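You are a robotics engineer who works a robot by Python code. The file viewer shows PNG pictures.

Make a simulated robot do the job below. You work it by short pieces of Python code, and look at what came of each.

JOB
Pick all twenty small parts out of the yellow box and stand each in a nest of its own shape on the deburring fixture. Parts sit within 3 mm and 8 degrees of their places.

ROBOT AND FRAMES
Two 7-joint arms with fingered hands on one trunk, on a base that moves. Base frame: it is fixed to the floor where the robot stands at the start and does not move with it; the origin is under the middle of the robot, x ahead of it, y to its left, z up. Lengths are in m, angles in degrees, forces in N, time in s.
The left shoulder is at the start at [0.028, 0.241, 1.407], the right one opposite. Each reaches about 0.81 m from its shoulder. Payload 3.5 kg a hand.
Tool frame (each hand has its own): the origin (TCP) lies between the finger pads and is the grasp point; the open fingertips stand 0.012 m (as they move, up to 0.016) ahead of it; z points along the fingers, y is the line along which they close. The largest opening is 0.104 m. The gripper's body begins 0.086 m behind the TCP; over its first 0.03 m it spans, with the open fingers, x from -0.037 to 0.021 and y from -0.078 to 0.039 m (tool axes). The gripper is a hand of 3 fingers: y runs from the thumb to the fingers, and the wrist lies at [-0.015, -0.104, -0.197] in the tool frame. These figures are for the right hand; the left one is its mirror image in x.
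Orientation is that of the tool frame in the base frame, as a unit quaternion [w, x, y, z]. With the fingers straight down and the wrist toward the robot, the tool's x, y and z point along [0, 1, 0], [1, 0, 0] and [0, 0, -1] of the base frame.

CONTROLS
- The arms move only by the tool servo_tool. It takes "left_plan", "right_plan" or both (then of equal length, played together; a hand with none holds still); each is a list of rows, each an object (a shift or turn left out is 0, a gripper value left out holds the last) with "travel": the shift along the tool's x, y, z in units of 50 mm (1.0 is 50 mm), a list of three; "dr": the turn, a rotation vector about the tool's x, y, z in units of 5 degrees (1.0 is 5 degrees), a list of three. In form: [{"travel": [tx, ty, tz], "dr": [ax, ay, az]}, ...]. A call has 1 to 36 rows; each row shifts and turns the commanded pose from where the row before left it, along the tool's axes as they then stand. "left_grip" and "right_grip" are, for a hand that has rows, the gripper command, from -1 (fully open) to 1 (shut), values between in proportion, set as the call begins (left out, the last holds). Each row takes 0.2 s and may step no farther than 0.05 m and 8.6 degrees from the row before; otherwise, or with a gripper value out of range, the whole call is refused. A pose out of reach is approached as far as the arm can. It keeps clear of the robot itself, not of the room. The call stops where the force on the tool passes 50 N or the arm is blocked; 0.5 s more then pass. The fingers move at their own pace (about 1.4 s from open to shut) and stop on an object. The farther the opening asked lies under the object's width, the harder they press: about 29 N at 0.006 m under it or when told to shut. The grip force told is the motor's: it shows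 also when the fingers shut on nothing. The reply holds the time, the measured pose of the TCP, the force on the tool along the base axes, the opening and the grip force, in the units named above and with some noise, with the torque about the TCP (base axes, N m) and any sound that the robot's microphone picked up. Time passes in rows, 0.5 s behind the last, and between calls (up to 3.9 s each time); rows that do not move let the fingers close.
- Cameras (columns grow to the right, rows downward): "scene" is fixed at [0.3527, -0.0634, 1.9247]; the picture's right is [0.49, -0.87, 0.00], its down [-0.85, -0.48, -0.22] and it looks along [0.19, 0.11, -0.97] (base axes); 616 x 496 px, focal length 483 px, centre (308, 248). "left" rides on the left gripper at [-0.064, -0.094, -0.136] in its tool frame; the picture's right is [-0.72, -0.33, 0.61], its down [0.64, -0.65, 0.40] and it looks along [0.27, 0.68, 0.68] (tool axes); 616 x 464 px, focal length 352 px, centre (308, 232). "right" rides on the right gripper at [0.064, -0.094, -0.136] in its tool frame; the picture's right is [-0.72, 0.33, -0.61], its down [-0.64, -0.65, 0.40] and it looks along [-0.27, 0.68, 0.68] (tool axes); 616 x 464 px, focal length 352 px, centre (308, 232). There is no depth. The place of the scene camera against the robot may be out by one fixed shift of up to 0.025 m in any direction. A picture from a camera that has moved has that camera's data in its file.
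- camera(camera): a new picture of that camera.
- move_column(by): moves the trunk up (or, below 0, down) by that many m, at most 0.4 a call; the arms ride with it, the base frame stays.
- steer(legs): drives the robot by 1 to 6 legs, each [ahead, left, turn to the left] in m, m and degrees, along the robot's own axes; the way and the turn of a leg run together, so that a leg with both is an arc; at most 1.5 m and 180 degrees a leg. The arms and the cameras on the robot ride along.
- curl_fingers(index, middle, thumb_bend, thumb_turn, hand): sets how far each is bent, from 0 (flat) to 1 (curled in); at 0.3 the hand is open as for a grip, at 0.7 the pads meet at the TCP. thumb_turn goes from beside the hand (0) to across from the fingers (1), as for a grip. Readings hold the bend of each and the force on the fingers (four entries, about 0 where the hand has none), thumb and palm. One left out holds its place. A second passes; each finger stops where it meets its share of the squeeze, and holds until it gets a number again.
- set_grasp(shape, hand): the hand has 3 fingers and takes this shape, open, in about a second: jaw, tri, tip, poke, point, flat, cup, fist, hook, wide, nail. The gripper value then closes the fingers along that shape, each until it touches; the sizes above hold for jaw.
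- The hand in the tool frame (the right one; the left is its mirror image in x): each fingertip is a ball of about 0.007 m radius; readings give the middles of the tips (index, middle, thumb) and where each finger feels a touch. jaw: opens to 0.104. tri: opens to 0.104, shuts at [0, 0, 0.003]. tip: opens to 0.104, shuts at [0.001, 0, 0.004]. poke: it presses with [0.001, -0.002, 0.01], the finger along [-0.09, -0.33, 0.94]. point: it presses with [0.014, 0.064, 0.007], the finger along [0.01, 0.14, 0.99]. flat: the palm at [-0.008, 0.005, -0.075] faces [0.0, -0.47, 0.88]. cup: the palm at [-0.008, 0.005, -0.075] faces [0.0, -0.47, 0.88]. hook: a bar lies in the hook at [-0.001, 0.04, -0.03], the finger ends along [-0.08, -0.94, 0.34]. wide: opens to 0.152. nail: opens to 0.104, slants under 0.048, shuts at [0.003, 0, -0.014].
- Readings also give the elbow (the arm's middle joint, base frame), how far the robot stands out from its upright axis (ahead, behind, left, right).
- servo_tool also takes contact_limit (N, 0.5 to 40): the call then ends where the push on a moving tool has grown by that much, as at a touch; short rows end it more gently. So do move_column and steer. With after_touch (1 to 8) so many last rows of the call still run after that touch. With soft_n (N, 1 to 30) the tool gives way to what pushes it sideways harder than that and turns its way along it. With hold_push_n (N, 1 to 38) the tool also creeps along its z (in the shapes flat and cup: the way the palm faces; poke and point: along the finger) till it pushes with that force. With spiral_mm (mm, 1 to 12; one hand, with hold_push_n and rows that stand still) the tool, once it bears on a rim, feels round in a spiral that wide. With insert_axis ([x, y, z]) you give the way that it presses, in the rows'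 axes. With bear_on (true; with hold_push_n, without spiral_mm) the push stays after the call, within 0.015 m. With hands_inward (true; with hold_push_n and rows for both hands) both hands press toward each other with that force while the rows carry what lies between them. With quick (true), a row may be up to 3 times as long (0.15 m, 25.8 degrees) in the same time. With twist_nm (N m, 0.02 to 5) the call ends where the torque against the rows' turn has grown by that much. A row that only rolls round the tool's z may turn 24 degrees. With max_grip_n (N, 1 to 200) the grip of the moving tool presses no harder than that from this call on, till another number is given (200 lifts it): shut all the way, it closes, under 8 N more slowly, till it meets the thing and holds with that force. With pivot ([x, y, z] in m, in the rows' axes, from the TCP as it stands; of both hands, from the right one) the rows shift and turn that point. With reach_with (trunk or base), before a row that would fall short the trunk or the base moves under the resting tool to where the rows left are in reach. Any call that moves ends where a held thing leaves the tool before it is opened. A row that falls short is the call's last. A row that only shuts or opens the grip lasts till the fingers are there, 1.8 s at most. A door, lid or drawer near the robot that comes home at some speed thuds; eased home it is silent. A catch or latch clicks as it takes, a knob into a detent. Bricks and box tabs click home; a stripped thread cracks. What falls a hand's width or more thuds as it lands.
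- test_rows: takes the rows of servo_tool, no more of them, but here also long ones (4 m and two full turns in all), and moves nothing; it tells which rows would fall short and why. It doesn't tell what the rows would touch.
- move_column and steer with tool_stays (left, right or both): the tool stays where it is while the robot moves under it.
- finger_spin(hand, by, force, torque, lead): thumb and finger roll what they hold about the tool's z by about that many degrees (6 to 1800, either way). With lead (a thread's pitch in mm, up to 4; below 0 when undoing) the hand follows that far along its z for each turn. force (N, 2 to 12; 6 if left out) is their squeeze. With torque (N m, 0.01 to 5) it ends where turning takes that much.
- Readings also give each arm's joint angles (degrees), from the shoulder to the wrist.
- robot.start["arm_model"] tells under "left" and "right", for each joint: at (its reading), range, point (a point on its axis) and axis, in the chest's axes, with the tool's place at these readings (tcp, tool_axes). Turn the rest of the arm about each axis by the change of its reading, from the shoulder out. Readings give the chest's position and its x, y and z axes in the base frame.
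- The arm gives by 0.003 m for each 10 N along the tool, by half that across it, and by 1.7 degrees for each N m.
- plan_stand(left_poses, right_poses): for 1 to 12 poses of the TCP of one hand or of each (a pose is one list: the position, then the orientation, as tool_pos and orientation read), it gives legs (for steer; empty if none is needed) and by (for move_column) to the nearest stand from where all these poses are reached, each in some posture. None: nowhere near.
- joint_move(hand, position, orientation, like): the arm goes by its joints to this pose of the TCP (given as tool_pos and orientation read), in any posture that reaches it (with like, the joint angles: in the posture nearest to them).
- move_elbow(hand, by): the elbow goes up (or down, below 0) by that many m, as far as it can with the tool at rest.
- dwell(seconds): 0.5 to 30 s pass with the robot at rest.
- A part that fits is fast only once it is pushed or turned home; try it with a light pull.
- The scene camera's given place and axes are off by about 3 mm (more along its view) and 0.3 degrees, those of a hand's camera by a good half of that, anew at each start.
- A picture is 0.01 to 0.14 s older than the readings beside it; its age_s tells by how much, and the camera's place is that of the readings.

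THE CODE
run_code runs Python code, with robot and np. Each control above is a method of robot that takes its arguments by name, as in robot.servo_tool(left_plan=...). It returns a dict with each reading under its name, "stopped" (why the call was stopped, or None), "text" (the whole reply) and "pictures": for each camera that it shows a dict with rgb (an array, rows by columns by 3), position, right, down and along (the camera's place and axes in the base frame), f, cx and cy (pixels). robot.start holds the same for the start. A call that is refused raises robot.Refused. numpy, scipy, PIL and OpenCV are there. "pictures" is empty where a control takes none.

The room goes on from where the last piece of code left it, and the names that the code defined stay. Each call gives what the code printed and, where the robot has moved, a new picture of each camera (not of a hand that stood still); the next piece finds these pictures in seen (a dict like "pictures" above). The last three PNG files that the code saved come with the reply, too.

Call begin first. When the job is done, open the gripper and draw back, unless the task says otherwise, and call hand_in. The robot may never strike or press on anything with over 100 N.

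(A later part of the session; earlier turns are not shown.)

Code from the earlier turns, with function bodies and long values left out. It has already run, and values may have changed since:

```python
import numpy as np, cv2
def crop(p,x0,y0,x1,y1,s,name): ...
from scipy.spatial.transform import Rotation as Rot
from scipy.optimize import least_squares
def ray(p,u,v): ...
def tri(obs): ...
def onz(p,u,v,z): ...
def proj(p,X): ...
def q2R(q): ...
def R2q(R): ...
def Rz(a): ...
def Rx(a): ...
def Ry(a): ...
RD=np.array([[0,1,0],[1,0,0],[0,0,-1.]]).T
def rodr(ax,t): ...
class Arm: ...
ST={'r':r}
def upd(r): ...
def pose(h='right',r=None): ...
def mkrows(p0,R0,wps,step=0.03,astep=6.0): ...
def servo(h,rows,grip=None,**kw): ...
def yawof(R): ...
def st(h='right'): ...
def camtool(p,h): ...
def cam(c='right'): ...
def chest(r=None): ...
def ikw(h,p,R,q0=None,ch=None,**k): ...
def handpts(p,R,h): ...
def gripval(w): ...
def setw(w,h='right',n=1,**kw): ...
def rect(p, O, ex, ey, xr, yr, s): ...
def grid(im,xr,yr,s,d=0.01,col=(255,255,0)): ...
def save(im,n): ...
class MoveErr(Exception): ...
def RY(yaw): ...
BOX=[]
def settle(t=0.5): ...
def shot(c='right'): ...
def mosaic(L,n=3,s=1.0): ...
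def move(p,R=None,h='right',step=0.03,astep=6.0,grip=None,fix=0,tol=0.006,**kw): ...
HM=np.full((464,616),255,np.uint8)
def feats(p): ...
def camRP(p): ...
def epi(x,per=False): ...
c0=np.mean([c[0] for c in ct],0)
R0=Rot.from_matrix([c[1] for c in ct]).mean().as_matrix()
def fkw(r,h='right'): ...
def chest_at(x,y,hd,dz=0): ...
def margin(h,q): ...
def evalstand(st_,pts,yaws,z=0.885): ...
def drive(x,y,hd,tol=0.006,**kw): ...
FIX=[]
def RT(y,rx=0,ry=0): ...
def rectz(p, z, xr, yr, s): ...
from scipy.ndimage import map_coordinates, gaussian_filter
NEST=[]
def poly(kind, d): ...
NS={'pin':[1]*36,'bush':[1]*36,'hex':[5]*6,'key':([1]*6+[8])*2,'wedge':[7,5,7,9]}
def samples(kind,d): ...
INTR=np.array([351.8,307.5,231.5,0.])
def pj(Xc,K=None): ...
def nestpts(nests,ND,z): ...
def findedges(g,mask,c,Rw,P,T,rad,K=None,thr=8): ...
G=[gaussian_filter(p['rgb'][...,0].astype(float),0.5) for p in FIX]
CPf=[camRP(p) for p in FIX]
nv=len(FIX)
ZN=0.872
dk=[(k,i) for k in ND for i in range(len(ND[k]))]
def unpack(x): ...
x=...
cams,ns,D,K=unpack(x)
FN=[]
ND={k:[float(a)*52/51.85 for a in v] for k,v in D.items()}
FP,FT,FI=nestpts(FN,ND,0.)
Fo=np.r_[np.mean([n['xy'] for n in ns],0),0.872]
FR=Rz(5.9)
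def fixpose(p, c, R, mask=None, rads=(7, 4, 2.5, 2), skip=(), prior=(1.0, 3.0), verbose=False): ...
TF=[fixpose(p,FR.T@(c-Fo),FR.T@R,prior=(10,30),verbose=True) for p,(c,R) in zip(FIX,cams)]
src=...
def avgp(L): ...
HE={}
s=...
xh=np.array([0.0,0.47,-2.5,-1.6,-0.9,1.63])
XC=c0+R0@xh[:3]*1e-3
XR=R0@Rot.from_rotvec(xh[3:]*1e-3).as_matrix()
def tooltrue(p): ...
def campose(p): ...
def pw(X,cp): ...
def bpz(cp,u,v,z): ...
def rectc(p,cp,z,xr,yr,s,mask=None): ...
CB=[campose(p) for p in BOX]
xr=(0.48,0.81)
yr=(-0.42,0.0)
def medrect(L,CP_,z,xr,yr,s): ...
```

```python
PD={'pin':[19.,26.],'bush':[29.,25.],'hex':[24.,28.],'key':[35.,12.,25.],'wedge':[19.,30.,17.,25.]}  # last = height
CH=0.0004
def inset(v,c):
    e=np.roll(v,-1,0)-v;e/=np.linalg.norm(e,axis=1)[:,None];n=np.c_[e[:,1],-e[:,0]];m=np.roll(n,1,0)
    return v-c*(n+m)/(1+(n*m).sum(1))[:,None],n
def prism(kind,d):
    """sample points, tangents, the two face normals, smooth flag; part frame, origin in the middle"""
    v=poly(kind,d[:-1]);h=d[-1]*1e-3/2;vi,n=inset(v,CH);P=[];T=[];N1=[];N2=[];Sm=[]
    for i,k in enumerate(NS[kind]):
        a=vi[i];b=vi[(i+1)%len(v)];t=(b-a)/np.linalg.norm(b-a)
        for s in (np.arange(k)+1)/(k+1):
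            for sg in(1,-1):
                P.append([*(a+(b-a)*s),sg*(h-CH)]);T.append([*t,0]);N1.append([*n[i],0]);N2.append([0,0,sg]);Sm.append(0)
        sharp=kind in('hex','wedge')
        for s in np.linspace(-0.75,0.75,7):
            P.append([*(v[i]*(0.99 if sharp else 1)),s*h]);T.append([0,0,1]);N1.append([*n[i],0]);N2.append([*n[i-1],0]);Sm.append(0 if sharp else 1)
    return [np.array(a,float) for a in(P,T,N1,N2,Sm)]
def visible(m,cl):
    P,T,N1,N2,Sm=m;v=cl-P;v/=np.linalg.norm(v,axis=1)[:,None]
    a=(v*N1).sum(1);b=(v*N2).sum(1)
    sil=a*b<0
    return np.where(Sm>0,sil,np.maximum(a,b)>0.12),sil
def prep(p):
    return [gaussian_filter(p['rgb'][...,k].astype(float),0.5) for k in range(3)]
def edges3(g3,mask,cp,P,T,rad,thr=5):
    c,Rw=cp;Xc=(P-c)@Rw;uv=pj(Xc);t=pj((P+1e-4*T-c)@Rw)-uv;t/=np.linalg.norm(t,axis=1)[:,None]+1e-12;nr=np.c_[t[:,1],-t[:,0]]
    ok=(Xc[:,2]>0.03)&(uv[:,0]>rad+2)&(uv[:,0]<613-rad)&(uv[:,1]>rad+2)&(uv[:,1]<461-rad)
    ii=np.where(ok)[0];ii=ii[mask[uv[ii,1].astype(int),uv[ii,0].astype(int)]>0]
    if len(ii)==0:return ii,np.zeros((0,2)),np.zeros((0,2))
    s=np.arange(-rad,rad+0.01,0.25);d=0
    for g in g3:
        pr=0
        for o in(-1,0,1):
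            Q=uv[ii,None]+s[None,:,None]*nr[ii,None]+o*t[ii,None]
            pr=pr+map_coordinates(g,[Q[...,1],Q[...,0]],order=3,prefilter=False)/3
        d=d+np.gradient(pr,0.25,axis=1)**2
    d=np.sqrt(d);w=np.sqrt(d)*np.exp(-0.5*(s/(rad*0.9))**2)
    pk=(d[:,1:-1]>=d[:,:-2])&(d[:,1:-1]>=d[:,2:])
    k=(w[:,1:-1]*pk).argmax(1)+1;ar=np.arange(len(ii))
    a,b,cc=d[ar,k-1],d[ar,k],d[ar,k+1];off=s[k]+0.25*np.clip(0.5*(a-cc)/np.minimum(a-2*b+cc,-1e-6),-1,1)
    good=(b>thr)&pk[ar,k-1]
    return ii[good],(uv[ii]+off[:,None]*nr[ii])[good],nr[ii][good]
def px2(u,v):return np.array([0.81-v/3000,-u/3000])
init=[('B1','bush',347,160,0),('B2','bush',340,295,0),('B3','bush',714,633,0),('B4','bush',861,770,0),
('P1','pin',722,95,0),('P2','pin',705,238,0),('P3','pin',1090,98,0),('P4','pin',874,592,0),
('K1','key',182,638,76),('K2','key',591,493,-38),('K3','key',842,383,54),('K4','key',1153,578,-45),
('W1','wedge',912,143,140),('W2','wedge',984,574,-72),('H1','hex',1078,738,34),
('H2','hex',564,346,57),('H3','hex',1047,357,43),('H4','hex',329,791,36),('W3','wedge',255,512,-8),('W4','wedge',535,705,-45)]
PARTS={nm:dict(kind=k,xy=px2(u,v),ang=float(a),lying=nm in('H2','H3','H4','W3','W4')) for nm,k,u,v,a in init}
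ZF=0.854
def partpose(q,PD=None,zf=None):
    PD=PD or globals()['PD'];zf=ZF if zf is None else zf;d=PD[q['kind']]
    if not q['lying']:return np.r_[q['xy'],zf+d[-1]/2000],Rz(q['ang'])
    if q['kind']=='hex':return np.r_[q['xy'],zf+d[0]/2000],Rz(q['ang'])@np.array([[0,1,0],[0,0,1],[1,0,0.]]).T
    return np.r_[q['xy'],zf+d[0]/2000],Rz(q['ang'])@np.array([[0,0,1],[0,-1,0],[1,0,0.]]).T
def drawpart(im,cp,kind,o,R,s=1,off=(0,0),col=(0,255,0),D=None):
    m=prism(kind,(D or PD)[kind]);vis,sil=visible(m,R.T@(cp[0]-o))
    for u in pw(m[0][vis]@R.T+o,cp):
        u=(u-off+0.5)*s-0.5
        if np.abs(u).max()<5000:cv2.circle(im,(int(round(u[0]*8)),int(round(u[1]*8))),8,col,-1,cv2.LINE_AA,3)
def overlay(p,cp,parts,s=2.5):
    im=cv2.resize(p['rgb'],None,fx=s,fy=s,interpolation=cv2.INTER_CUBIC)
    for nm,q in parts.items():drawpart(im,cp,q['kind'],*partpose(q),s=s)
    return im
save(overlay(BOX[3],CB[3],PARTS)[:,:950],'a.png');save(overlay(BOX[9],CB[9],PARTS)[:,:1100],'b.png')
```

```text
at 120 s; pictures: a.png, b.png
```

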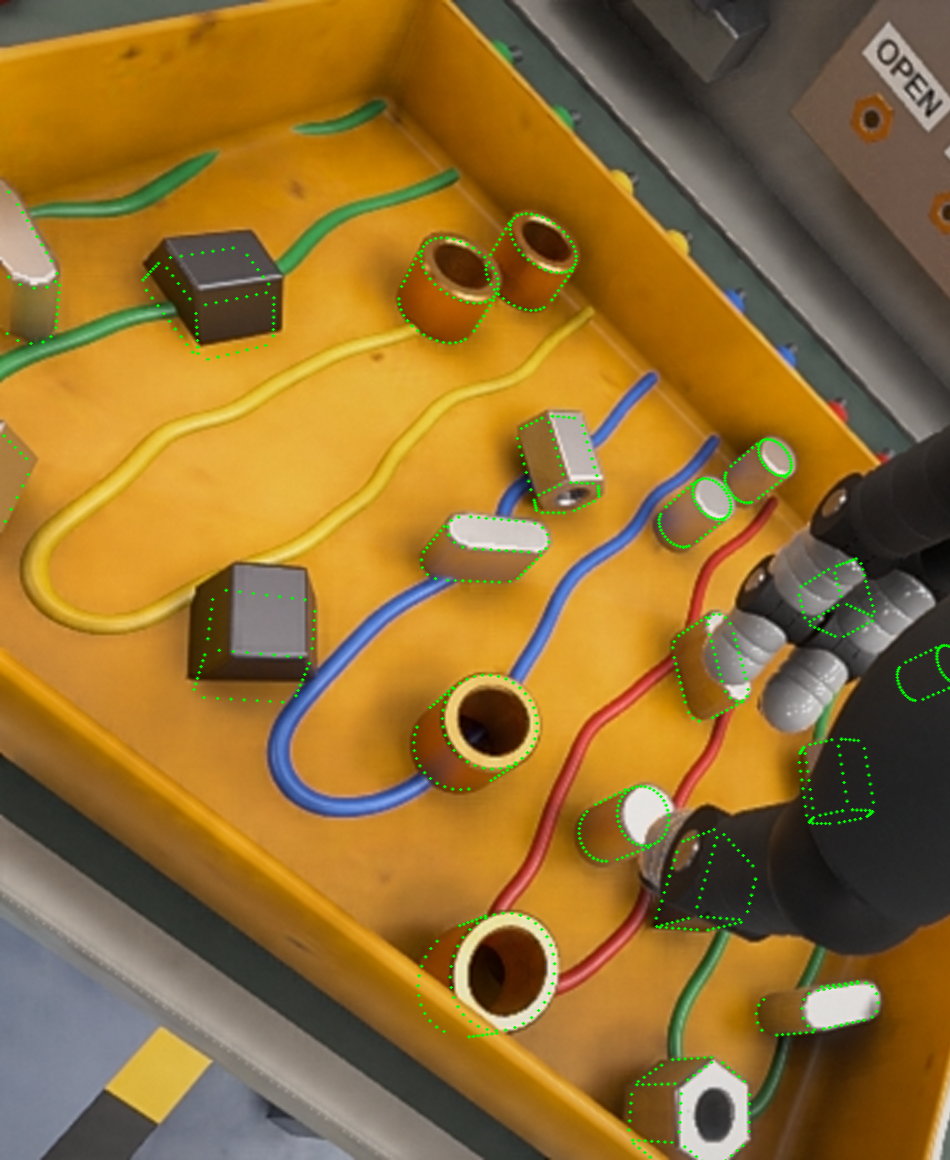

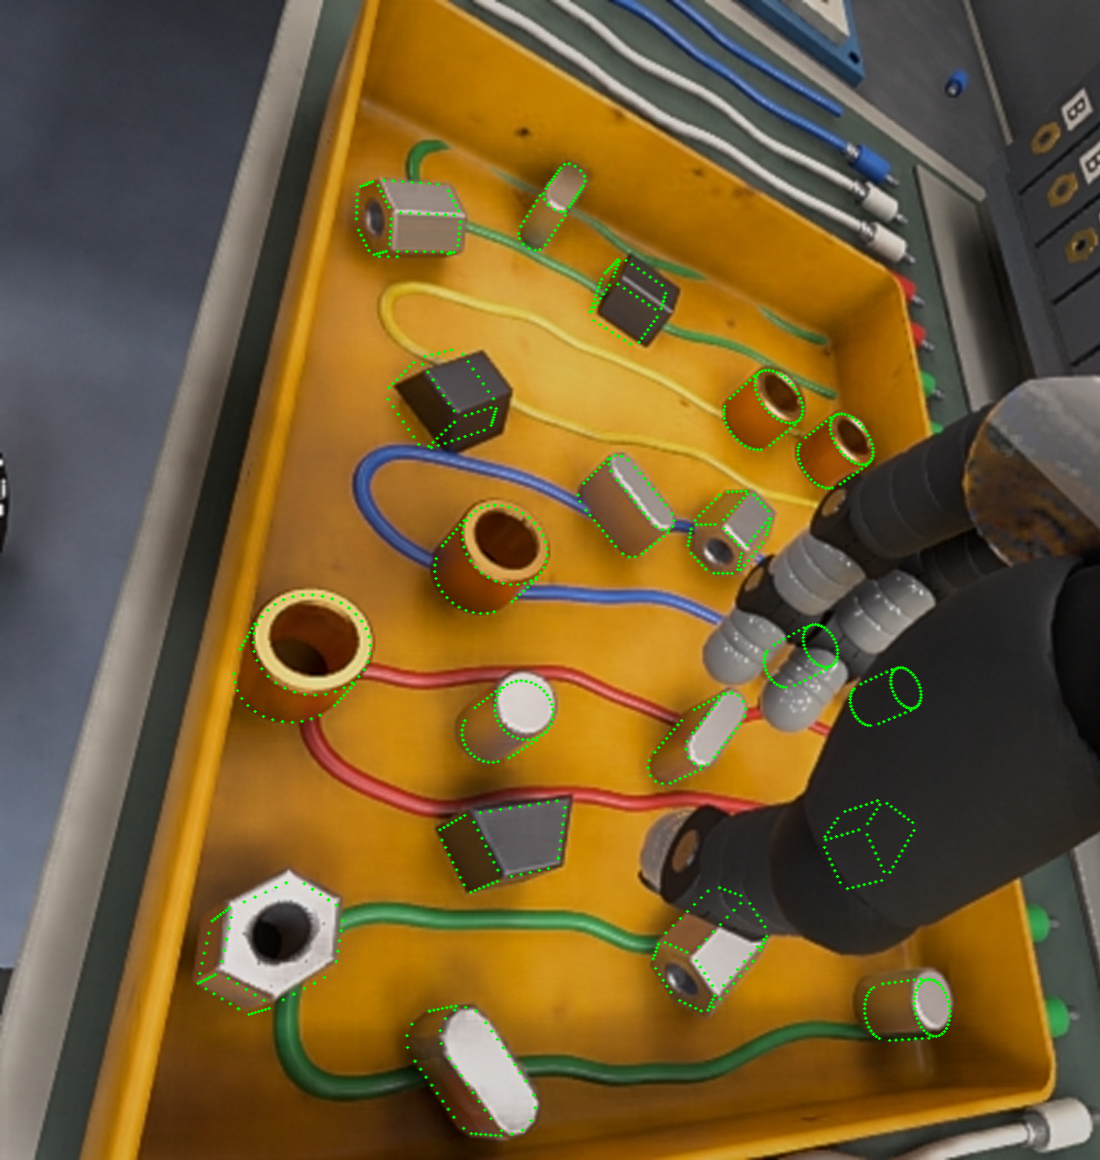

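```python
PARTS['W3']['xy']=PARTS['W3']['xy']+[0.006,-0.001];PARTS['W4']['xy']=PARTS['W4']['xy']+[0.005,0.002];PARTS['H1']['ang']=30.-30+28
PARTS['H1']['ang']=-30.+60+0
PARTS['H1']['ang']=float(np.degrees(np.arctan2(1078-1038,738-740.)))  # a corner points left
G3=[prep(p) for p in BOX]
names=list(PARTS);dkp=[(k,i) for k in PD for i in range(len(PD[k]))];nb=len(BOX)
def unpackB(x):
    dv=x[:6*nb].reshape(-1,6);dn=x[6*nb:6*nb+60].reshape(-1,3);dd=x[6*nb+60:-1]
    cams=[(c+dv[i,:3]*1e-3,Rot.from_rotvec(dv[i,3:]*1e-3).as_matrix()@R) for i,(c,R) in enumerate(CB)]
    ps={nm:dict(PARTS[nm],xy=PARTS[nm]['xy']+dn[i,:2]*1e-3,ang=PARTS[nm]['ang']+dn[i,2]) for i,nm in enumerate(names)}
    D={k:list(v) for k,v in PD.items()}
    for (k,i),v in zip(dkp,dd):D[k][i]+=v
    return cams,ps,D,ZF+x[-1]*1e-3
def allpts(ps,D,zf):
    ms={k:prism(k,D[k]) for k in D};P=[];T=[];po=[]
    for nm in names:
        o,R=partpose(ps[nm],D,zf);m=ms[ps[nm]['kind']];P.append(m[0]@R.T+o);T.append(m[1]@R.T);po.append((m,o,R))
    return np.vstack(P),np.vstack(T),po
xb=np.zeros(6*nb+60+len(dkp)+1)
for rad in (6,5,4,3,2.5,2):
    cams,ps,D,zf=unpackB(xb);P,T,po=allpts(ps,D,zf);E=[]
    for g,cp in zip(G3,cams):
        vi=np.where(np.concatenate([visible(m,R.T@(cp[0]-o))[0] for m,o,R in po]))[0]
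        ii,q,nr=edges3(g,HM,cp,P[vi],T[vi],rad);E.append((vi[ii],q,nr))
    cache={}
    def fun(x,pri=True):
        cams,ps,D,zf=unpackB(x);key=x[6*nb:].tobytes()
        if key not in cache:cache[key]=allpts(ps,D,zf)[0]
        P=cache[key]
        e=np.concatenate([((pw(P[ii],cp)-q)*nr).sum(1) for (ii,q,nr),cp in zip(E,cams)])
        return np.r_[e,x[:6*nb]*np.tile([1.5]*3+[.5]*3,nb),x[6*nb:]*0.02] if pri else e
    rho=lambda z:np.array([np.where(np.arange(len(z))<len(z)-len(xb),a,b) for a,b in zip((np.log1p(z),1/(1+z),-1/(1+z)**2),(z,1+0*z,0*z))])
    s=least_squares(fun,xb,loss=rho,f_scale=0.6,max_nfev=6);xb=s.x
    print(rad,len(fun(xb,False)),np.median(np.abs(fun(xb,False))))
cams,ps,D,zf=unpackB(xb);print({k:np.round(v,2) for k,v in D.items()},zf);print(np.round(xb[:6*nb].reshape(-1,6),1))
for nm in names:print(nm,ps[nm]['xy'],round(ps[nm]['ang'],1))
PD0,ZF0=PD,ZF;PD,ZF=D,zf
save(overlay(BOX[3],cams[3],ps)[:,:950],'a.png');save(overlay(BOX[9],cams[9],ps)[:,:1100],'b.png');save(overlay(BOX[10],cams[10],ps)[:,:950],'c.png')
PD,ZF=PD0,ZF0
```

```text
6 7331 0.5071476891970375
5 7469 0.34233371382344935
4 7451 0.3106065495294399
3 7393 0.28819669538829806
2.5 7363 0.2700446412785489
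2 7264 0.26015932645420486
{'pin': array([19.78, 32.  ]), 'bush': array([29.45, 28.56]), 'hex': array([24.56, 29.91]), 'key': array([35.5 , 12.22, 26.17]), 'wedge': array([19.39, 31.62, 18.02, 28.15])} 0.8520915086519425
[[-0.1 -0.1  0.  -1.7  1.1  0.9]
 [-0.2  0.   0.5 -1.   0.5  0.2]
 [-0.2 -0.1  0.5 -0.4 -0.6  0. ]
 [ 0.1  0.5 -0.2 -0.8  0.5  1.1]
 [ 0.4  0.4 -0.6  0.6 -1.1  0.1]
 [ 0.3 -0.2  0.1 -0.1 -0.2 -1.6]
 [ 0.2  0.  -0.5 -0.2  0.2 -0.6]
 [ 0.5  0.1 -0.4 -0.4  0.  -0.3]
 [-0.5  0.   0.3  1.4 -0.3 -0.7]
 [ 0.5 -0.5  0.1 -0.7  0.   1. ]
 [-0.6  0.   0.  -0.6  0.1  0.1]
 [-0.2 -0.2  0.2  0.3 -0.5  0.6]]
B1 [ 0.7567 -0.1152] -3.9
B2 [ 0.7122 -0.1121] 4.4
B3 [ 0.5986 -0.2379] 2.3
B4 [ 0.5533 -0.2869] -12.8
P1 [ 0.7751 -0.2404] -1.9
P2 [ 0.7274 -0.2348] -17.3
P3 [ 0.7738 -0.3615] -4.0
P4 [ 0.6115 -0.2913] -18.6
K1 [ 0.5983 -0.0586] 75.4
K2 [ 0.6464 -0.1961] -40.1
K3 [ 0.6837 -0.2799] 57.2
K4 [ 0.6186 -0.3851] -46.0
W1 [ 0.7629 -0.303 ] 134.5
W2 [ 0.6199 -0.3281] -72.5
H1 [ 0.5632 -0.3585] 97.5
H2 [ 0.698  -0.1865] 59.6
H3 [ 0.6927 -0.3499] 44.1
H4 [ 0.548  -0.1077] 35.6
W3 [ 0.6454 -0.0796] -11.3
W4 [ 0.5822 -0.1753] -40.7
at 120 s; pictures: a.png, b.png, c.png
```

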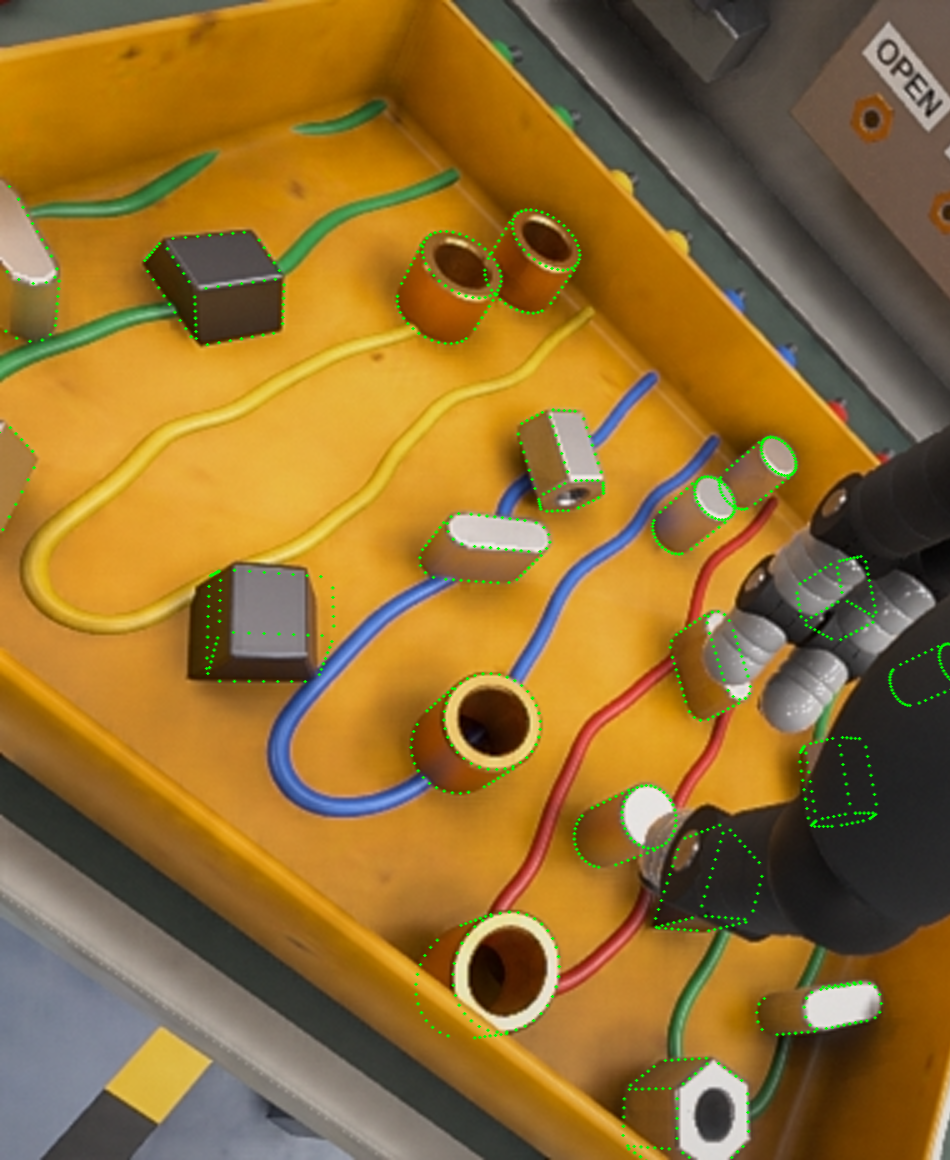

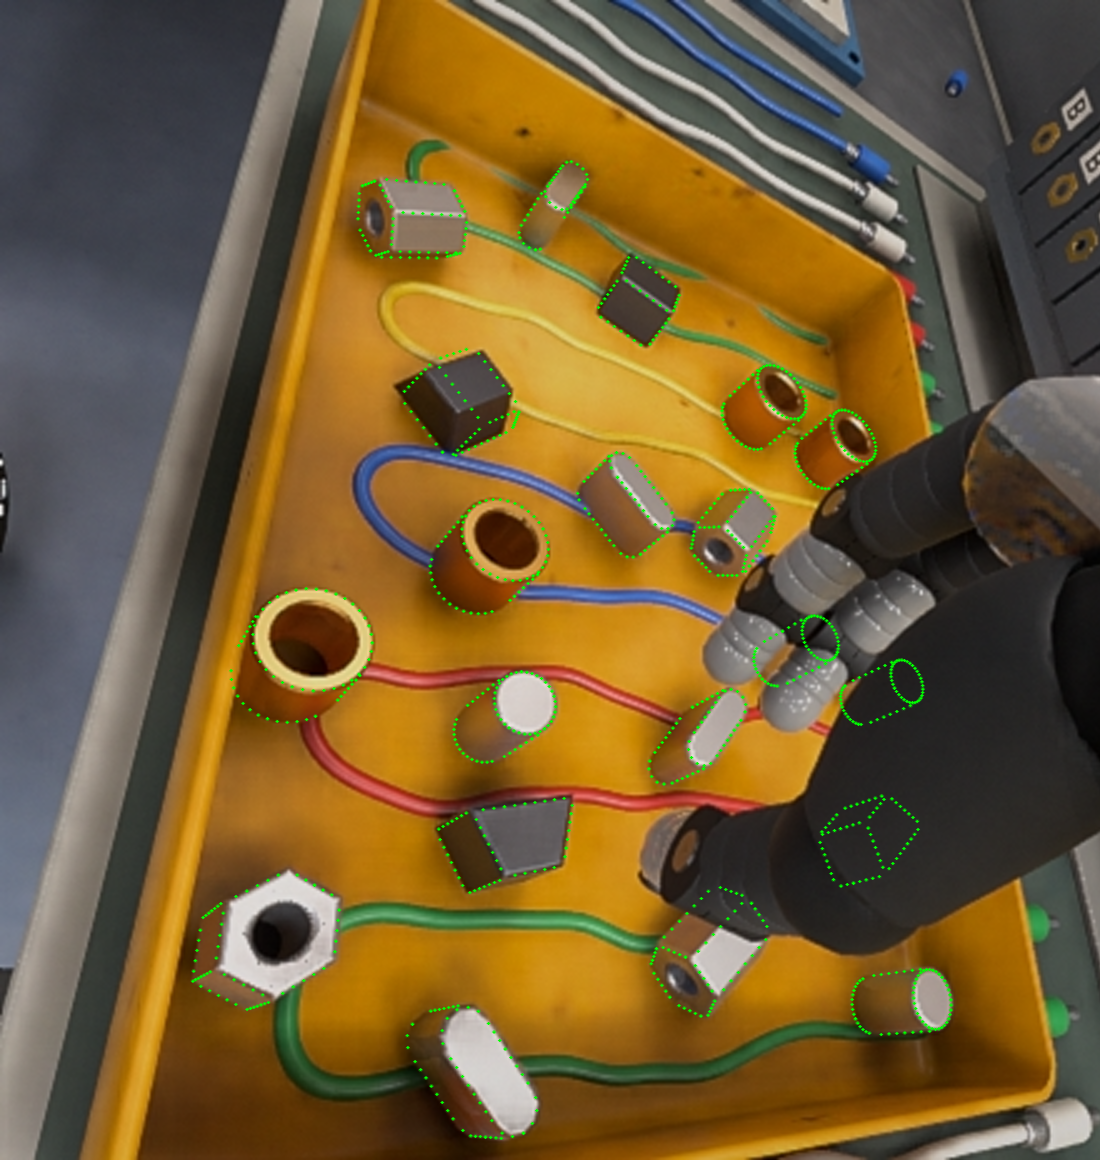

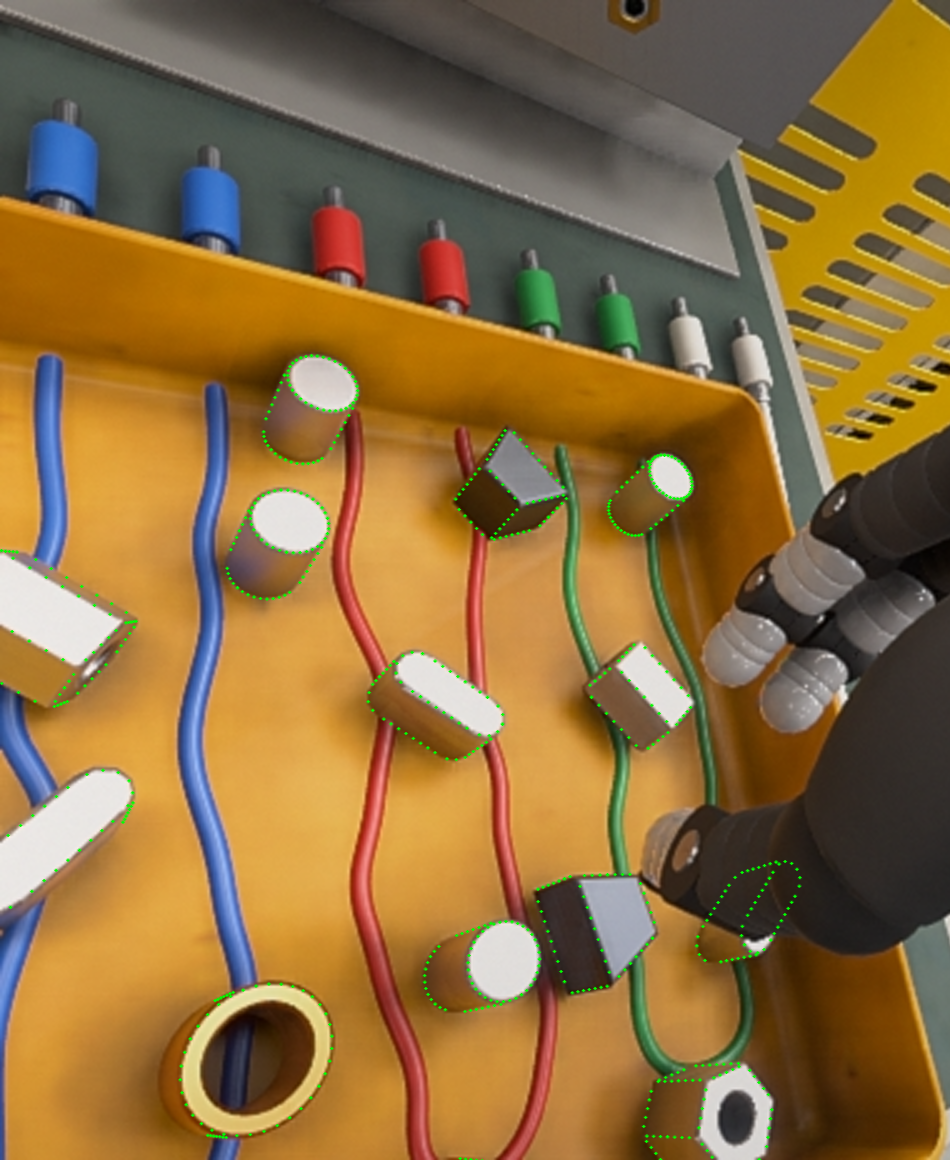

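```python
PD={k:[float(a) for a in v] for k,v in D.items()};ZF=float(zf);PARTS=ps;CBf=cams
def fitpart(q,views,rads=(6,4,3,2),verbose=True):
    """views: list of (g3,mask,cp); fits x,y,angle of a part resting on the box floor"""
    m=prism(q['kind'],PD[q['kind']]);x=np.zeros(3)
    mk=lambda x:dict(q,xy=q['xy']+x[:2]*1e-3,ang=q['ang']+x[2])
    for rad in rads:
        o,R=partpose(mk(x));E=[];nvis=0
        for g,mask,cp in views:
            vi=np.where(visible(m,R.T@(cp[0]-o))[0])[0]
            ii,qq,nr=edges3(g,mask,cp,m[0][vi]@R.T+o,m[1][vi]@R.T,rad);E.append((vi[ii],qq,nr))
        def f(x):
            o,R=partpose(mk(x))
            return np.concatenate([((pw(m[0][ii]@R.T+o,v[2])-qq)*nr).sum(1) for (ii,qq,nr),v in zip(E,views)]+[x*[0.1,0.1,0.05 if q['kind'] not in('pin','bush') else 5]])
        x=least_squares(f,x,loss='cauchy',f_scale=0.6).x
    e=f(x)[:-3]
    if verbose:print('fitpart d',np.round(x,2),'n',len(e),'med %.2f'%np.median(np.abs(e)))
    return mk(x)
VB=[(g,HM,cp) for g,cp in zip(G3,CBf)]
PARTS['W4']=fitpart(dict(PARTS['W4'],ang=49.,xy=np.array([0.5835,-0.174])),VB);print(PARTS['W4'])
for nm in ('W1','W2','W3'):PARTS[nm]=fitpart(PARTS[nm],VB)
BXo=np.array([0.659,-0.2175]);BXa=5.7;BXh=np.array([0.130,0.185]);ZR_=0.905
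def boxline(h,z):
    t=np.linspace(-1,1,60)[:,None];L=np.vstack([np.c_[t*h[0],0*t+s*h[1]] for s in(1,-1)]+[np.c_[0*t+s*h[0],t*h[1]] for s in(1,-1)])
    return np.c_[L@Rz(BXa)[:2,:2].T+BXo,np.full(len(L),z)]
ims=[]
for i in (0,4,7,9,10,2):
    im=overlay(BOX[i],CBf[i],{'W4':PARTS['W4']},1.5)
    for z,col in((ZR_,(255,0,0)),(ZF,(0,0,255))):
        L=boxline(BXh,z);L=L[((L-CBf[i][0])@CBf[i][1])[:,2]>0.03]
        for u in pw(L,CBf[i]):cv2.circle(im,tuple(int(a) for a in np.round((u+.5)*1.5-.5)),1,col,-1)
    ims.append(im[:,:660])
save(mosaic(ims),'a.png')
# nest depth: overlay floors at several depths
im=cv2.resize(FIX[11]['rgb'],None,fx=5,fy=5,interpolation=cv2.INTER_CUBIC)
for dz,col in((0,(255,0,0)),(-0.008,(0,255,0))):
    for u in pw(FP+[0,0,dz],TF[11]):cv2.circle(im,tuple(int(a) for a in np.round((u+.5)*5-.5)),2,col,-1)
save(im[400:1700,:1300],'b.png')
```

```text
fitpart d [-4.38 -1.46 -0.69] n 357 med 0.32
{'kind': 'wedge', 'xy': array([ 0.5791, -0.1755]), 'ang': np.float64(48.31371332193344), 'lying': True}
fitpart d [ 0.  0. -0.] n 340 med 0.25
fitpart d [-0. -0. -0.] n 266 med 0.30
fitpart d [-0.02 -0.    0.06] n 463 med 0.26
at 120 s; pictures: a.png, b.png
```

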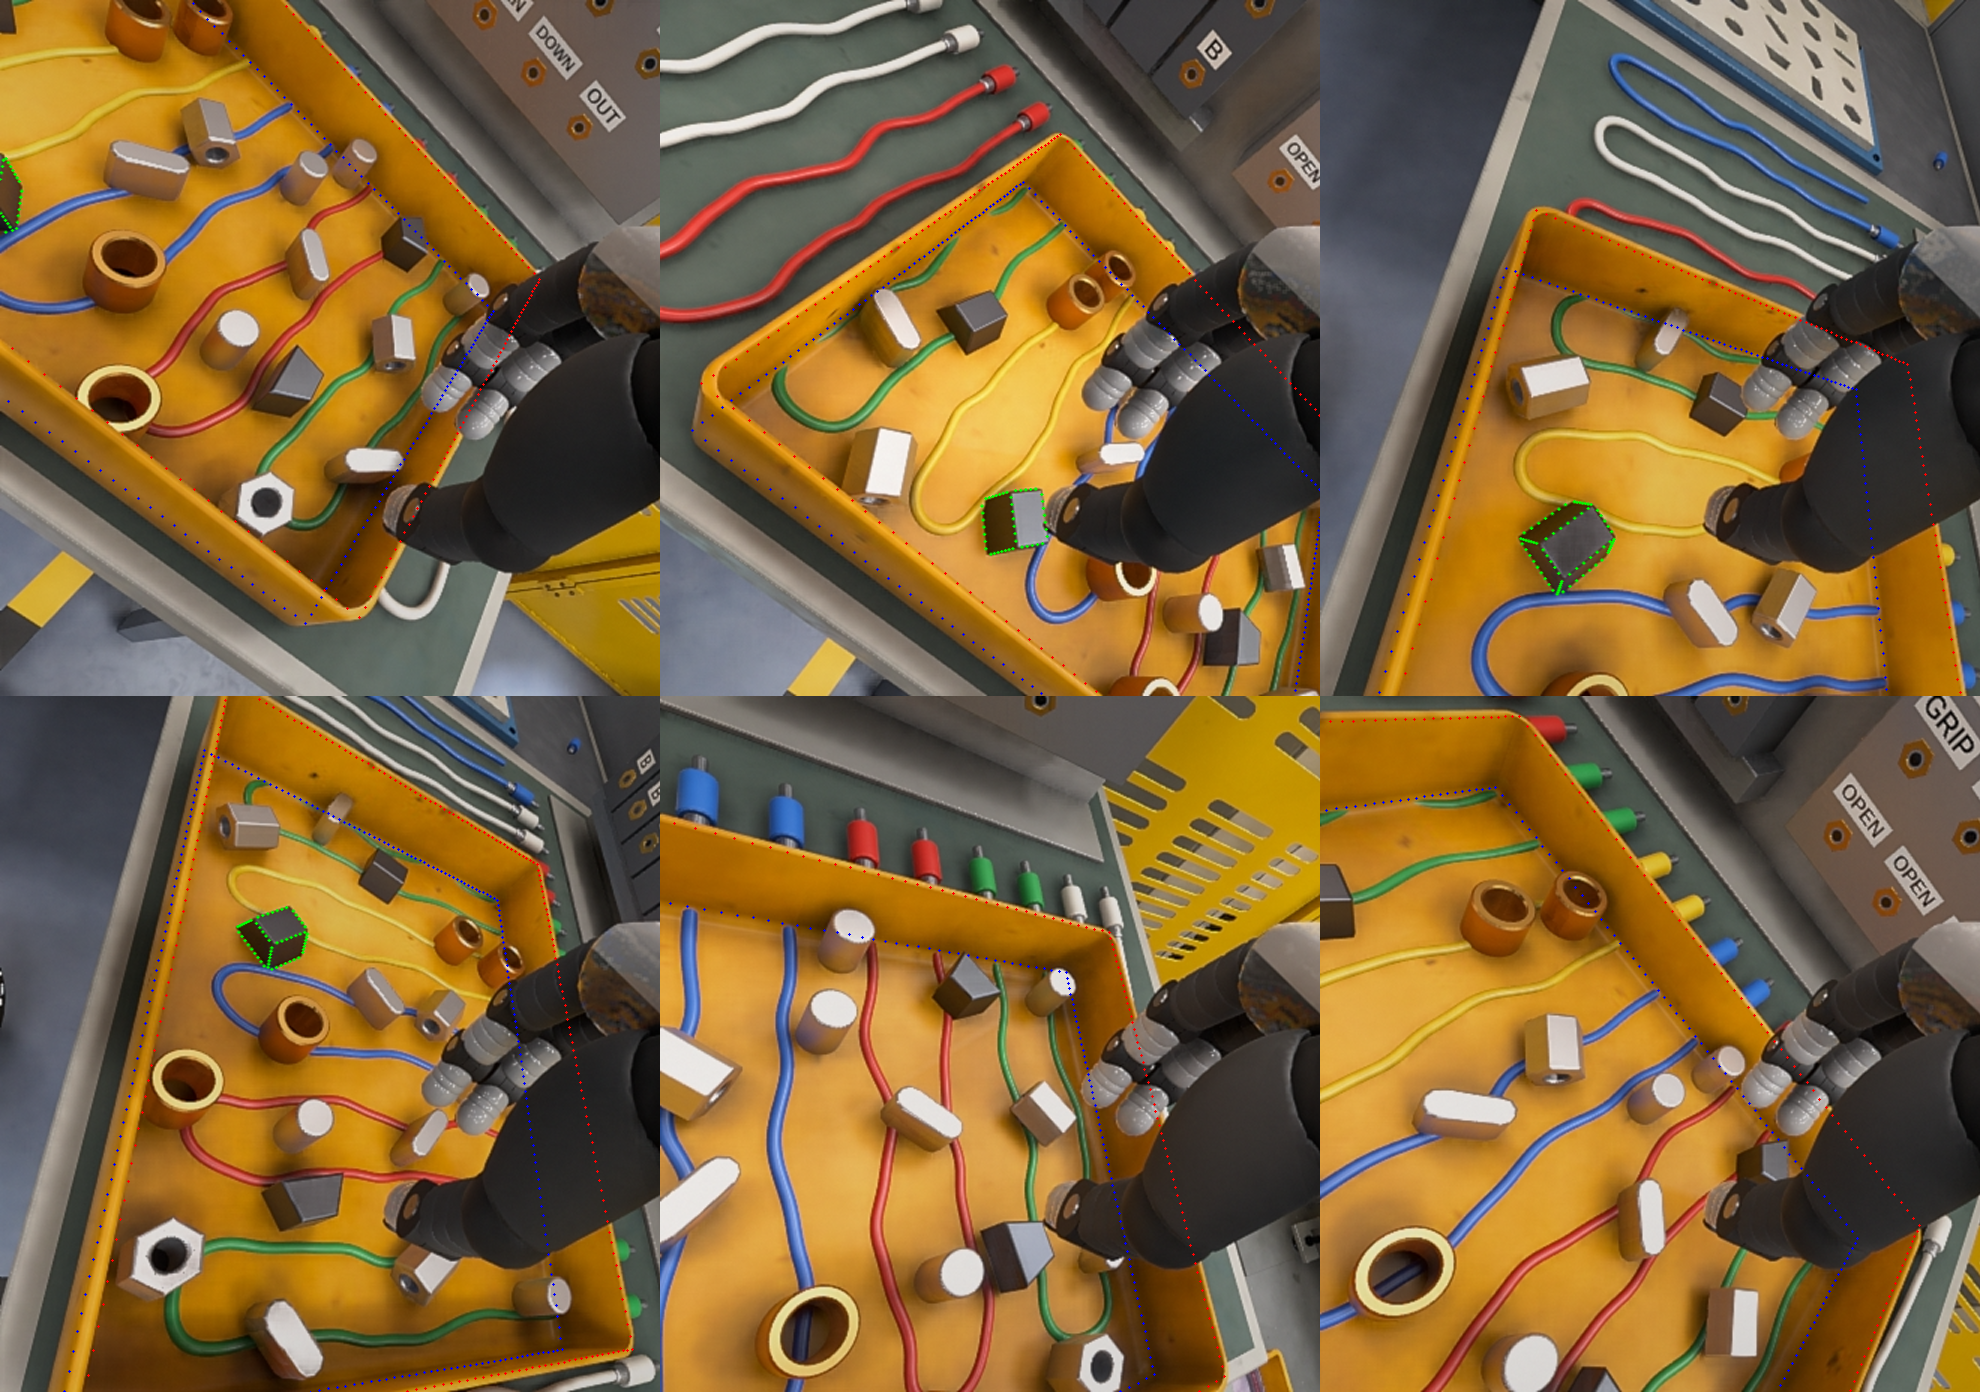

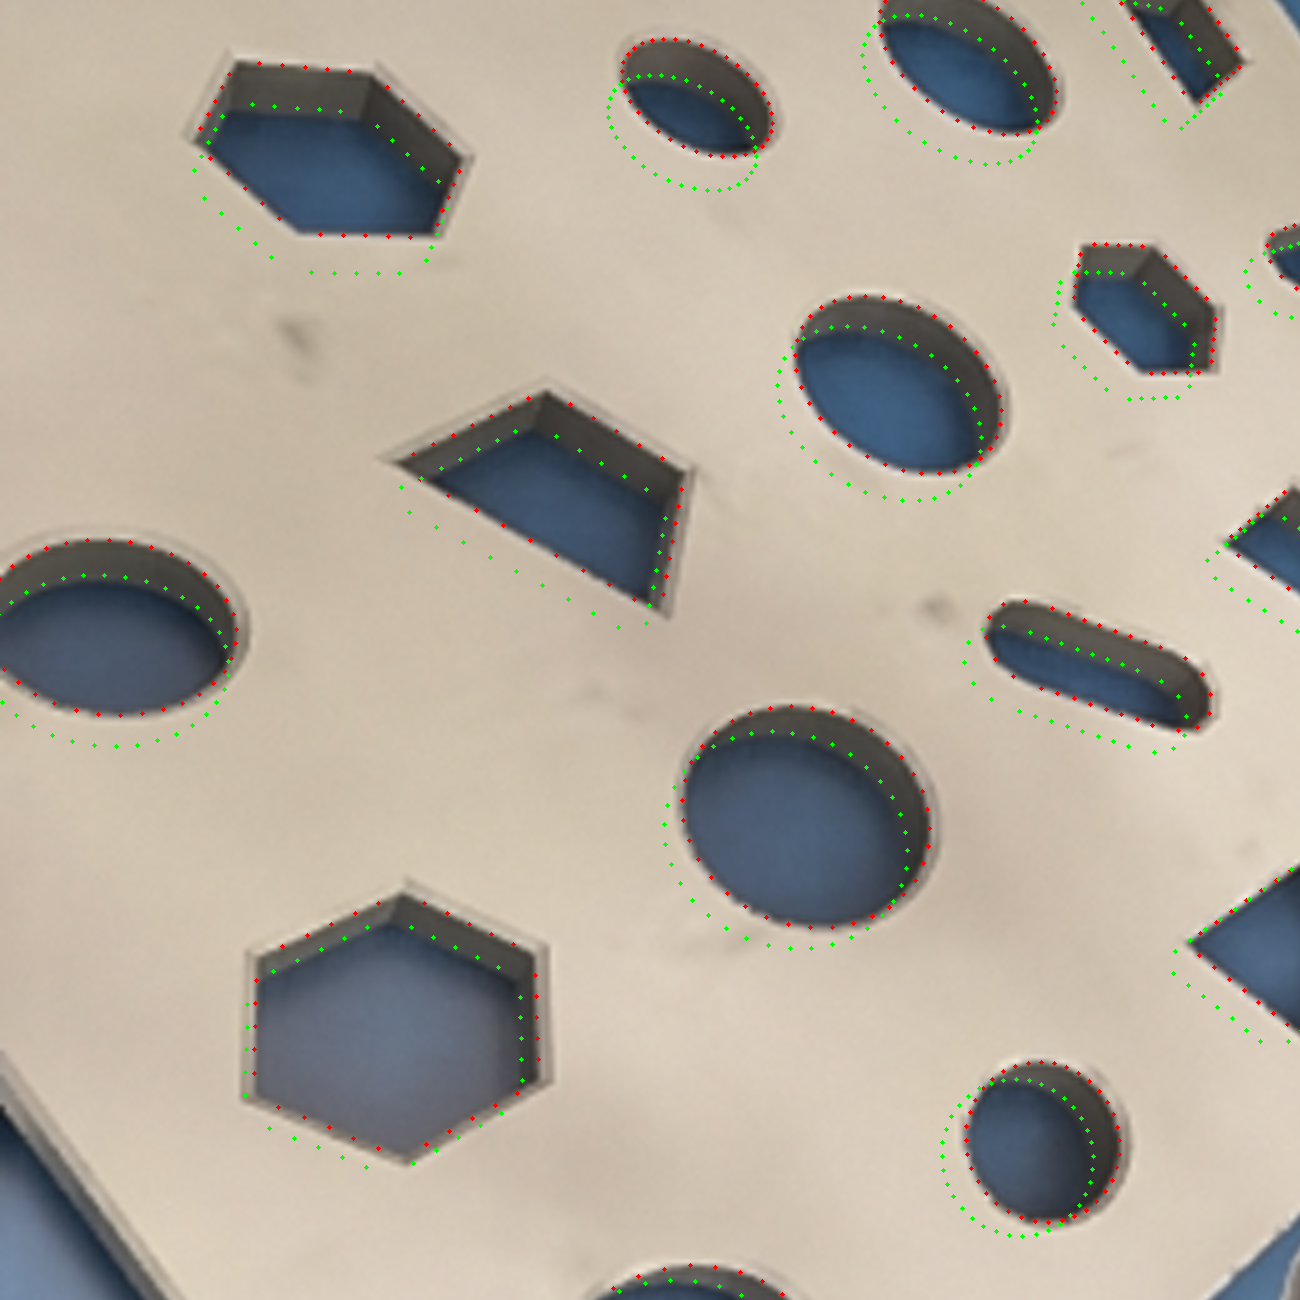

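```python
xf=HE['cam+tool'];Fo=Fo+xf[:3]*1e-3;FR=Rz(5.9+np.degrees(xf[5]*1e-3));print(Fo,yawof(FR@RD))
def handsph(w,shape='tri'):
    d=(w*1e3-30)/2;out=[]
    ch=[[(0,-23-d,3.7,7.2),(0,-34-.9*d,-16,8),(0,-39-.5*d,-50,11),(0,-34-.2*d,-80,16),(-3,-45,-110,24)]]
    if shape=='tri':
        ch+=[[(8.6,22.4+d,3.9,7.2),(9.5,30.5+.9*d,-8,7.5),(11,37.5+.6*d,-34,8),(13,31,-82,9)],[(-9.2,21.7+d,3.9,7.2),(-9.5,38+.9*d,-7,7.5),(-10,46+.6*d,-34,8),(-10,32,-82,9)]]
    else:
        ch+=[[(0,21+d,4.2,7.2),(2,30.5+.9*d,-8,7.5),(6,37.5+.6*d,-34,8),(13,31,-82,9)],[(-9,-4,-47.5,7.2),(-9,3,-31,7.5),(-10,28,-30,8),(-10,32,-82,9)]]
    ch+=[[(0,20,-90,20),(-5,-45,-118,26),(-15,-75,-155,40),(-15,-104,-197,48)],[(64,-94,-136,24),(64,-105,-150,24),(20,-90,-160,10)]]
    for c in ch:
        c=np.array(c,float)
        for a,b in zip(c[:-1],c[1:]):
            n=max(2,int(np.linalg.norm(b[:3]-a[:3])/5));out+=[a+(b-a)*t for t in np.linspace(0,1,n)]
    return np.array(out)*1e-3
def sd_prism(X,kind,o,R):
    d=PD[kind];L=(X-o)@R;v=poly(kind,d[:-1]);e=np.roll(v,-1,0)-v
    w=L[:,None,:2]-v;t=np.clip((w*e).sum(-1)/(e*e).sum(-1),0,1);ds=np.linalg.norm(w-t[...,None]*e,axis=-1).min(1)
    ins=((w[...,0]*e[:,1]-w[...,1]*e[:,0])<0).all(1);a=np.where(ins,-ds,ds);b=np.abs(L[:,2])-d[-1]/2000
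    return np.where((a>0)&(b>0),np.hypot(a,b),np.maximum(a,b))
def sd_box(X):
    L=(X[:,:2]-BXo)@Rz(BXa)[:2,:2];q=np.abs(L)-(BXh+0.002)
    s=np.where((q>0).all(1),np.linalg.norm(q,axis=1),q.max(1));a=np.abs(s)-0.002;b=X[:,2]-0.907
    wall=np.where((a>0)&(b>0),np.hypot(a,b),np.maximum(a,b))
    panel=np.maximum(0.2-L[:,0],0)+0*a   # blocks of the air panel behind the box
    return np.minimum(np.minimum(wall,X[:,2]-ZF),np.where(X[:,2]<1.08,panel,panel+0.06))
def clear_box(p,R,w,skip=(),shape='tri'):
    H=handsph(w,shape);X=H[:,:3]@R.T+p;best=((sd_box(X)-H[:,3]).min(),'box')
    for nm,q in PARTS.items():
        if nm in skip or np.linalg.norm(q['xy']-p[:2])>0.25:continue
        best=min(best,((sd_prism(X,q['kind'],*partpose(q))-H[:,3]).min(),nm))
    return best
GW={'pin':0.0198,'bush':0.0295,'hex':0.0245,'key':0.0122,'wedge':0.0195}
GZ={'pin':0.004,'bush':0.003,'hex':0.004,'key':0.002,'wedge':0.003}   # TCP below the top
def yawopts(q):
    k=q['kind']
    if k in('pin','bush'):L=np.arange(-90,181,15.)
    elif k=='hex':L=q['ang']+30+60*np.arange(6)
    elif k=='key':L=q['ang']+90+180*np.arange(2)
    else:L=q['ang']+180+180*np.arange(2)
    return (np.array(L)+120)%360-120
for nm,q in PARTS.items():
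    if q['lying']:continue
    p=np.r_[q['xy'],ZF+PD[q['kind']][-1]/1000-GZ[q['kind']]]
    print(nm,' '.join('%d:%.0f%s'%(y,c[0]*1e3,'' if c[0]>0.004 else c[1]) for y in yawopts(q) for c in [clear_box(p,RY(y),GW[q['kind']]+0.008,(nm,))]))
```

```text
[0.6429 0.3811 0.871 ] 5.716665694731346
B1 -90:-5box -75:-2box -60:-10box -45:-8box -30:-8box -15:-6box 0:-9box 15:-9box 30:-7box 45:-8box 60:-7box 75:-9box 90:0box 105:7 120:-12box 135:-33box 150:-48box 165:-48box 180:-48box
B2 -90:11 -75:14 -60:6 -45:-0B1 -30:-4B1 -15:-4B1 0:-9B1 15:-9B1 30:-6B1 45:3B1 60:10 75:14 90:14 105:14 120:14 135:7 150:-5box 165:-14box 180:-16box
B3 -90:3P4 -75:-2P4 -60:-4P4 -45:3P4 -30:13 -15:14 0:14 15:14 30:14 45:10 60:8 75:10 90:6 105:4P4 120:7 135:9 150:14 165:14 180:13
B4 -90:-4box -75:3box -60:-7box -45:-9box -30:-7box -15:-4box 0:-3box 15:-3box 30:-5box 45:-8box 60:-10box 75:-5box 90:3box 105:-7box 120:-8box 135:-10box 150:-8box 165:-9box 180:-5box
P1 -90:-11box -75:-7box -60:-7box -45:-10box -30:-9box -15:-6box 0:-8box 15:-8box 30:-6box 45:-9box 60:-8box 75:-9box 90:-5box 105:2box 120:-18box 135:-39box 150:-48box 165:-48box 180:-48box
P2 -90:16 -75:16 -60:12 -45:5 -30:1P1 -15:2P1 0:-4P1 15:-4P1 30:2P1 45:11 60:14 75:17 90:14 105:11 120:10 135:6 150:-8box 165:-17box 180:-19box
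P3 -90:-9box -75:-8box -60:-7box -45:-7box -30:-9box -15:-9box 0:-9box 15:-9box 30:-7box 45:-7box 60:-10box 75:-10box 90:-9box 105:-10box 120:-9box 135:-25box 150:-41box 165:-48box 180:-48box
P4 -90:-4W2 -75:-6W2 -60:-6W2 -45:-6W2 -30:-6W2 -15:1W2 0:6 15:12 30:16 45:9 60:4W2 75:-1W2 90:-3W2 105:-4W2 120:-3W2 135:-2W2 150:3W2 165:8 180:2B4
K1 165:-9box -14:0box
K2 49:9 229:7
K3 147:13 -32:13
K4 44:-7box 224:-9box
W1 -45:-3box 134:-20box
W2 107:-7P4 -72:-5P4
H1 127:-7box 187:-9box -112:-9box -52:-8box 7:-8box 67:-6box
at 120 s; pictures: none, as the robot has not moved
```

```python
def drawhand(im,w,s,shape='tri'):
    H=handsph(w,shape)
    for h in H:
        Xc=(h[:3]-XC)@XR
        if Xc[2]<0.06 or h[2]<-0.085:continue
        u=pj(Xc);cv2.circle(im,tuple(int(a) for a in (u+.5)*s-.5),int(h[3]/Xc[2]*351.8*s),(0,255,0),1,cv2.LINE_AA)
ims=[];tips=[]
for w in (0.030,0.012,0.02,0.038):
    r=setw(w,n=3);p=shot();print(w,ST['r']['right_width'],ST['r']['right_fingertips'])
    im=cv2.resize(p['rgb'],None,fx=4,fy=4,interpolation=cv2.INTER_CUBIC)
    if w==0.03:drawhand(im,w,4)
    for t in ST['r']['right_fingertips']:
        Xc=(np.array(t)-XC)@XR;u=pj(Xc);cv2.circle(im,tuple(int(a) for a in (u+.5)*4-.5),int(0.0072/Xc[2]*351.8*4),(255,0,0),1,cv2.LINE_AA)
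    ims.append(im[4*190:4*400,4*230:4*420])
save(mosaic(ims,2),'a.png')
```

```text
0.03 0.0293 [[0.0086, 0.0224, 0.0039], [-0.0092, 0.0217, 0.0039], [0.0, -0.023, 0.0037]]
0.012 0.0126 [[0.0091, 0.0133, 0.0037], [-0.009, 0.0123, 0.0042], [-0.0002, -0.0143, 0.0017]]
0.02 0.018 [[0.0093, 0.0174, 0.0037], [-0.009, 0.0166, 0.0037], [0.0002, -0.0183, 0.0029]]
0.038 0.0354 [[0.0098, 0.026, 0.0035], [-0.0093, 0.0258, 0.0038], [0.0002, -0.027, 0.0033]]
at 127 s; pictures: scene, right, a.png
```

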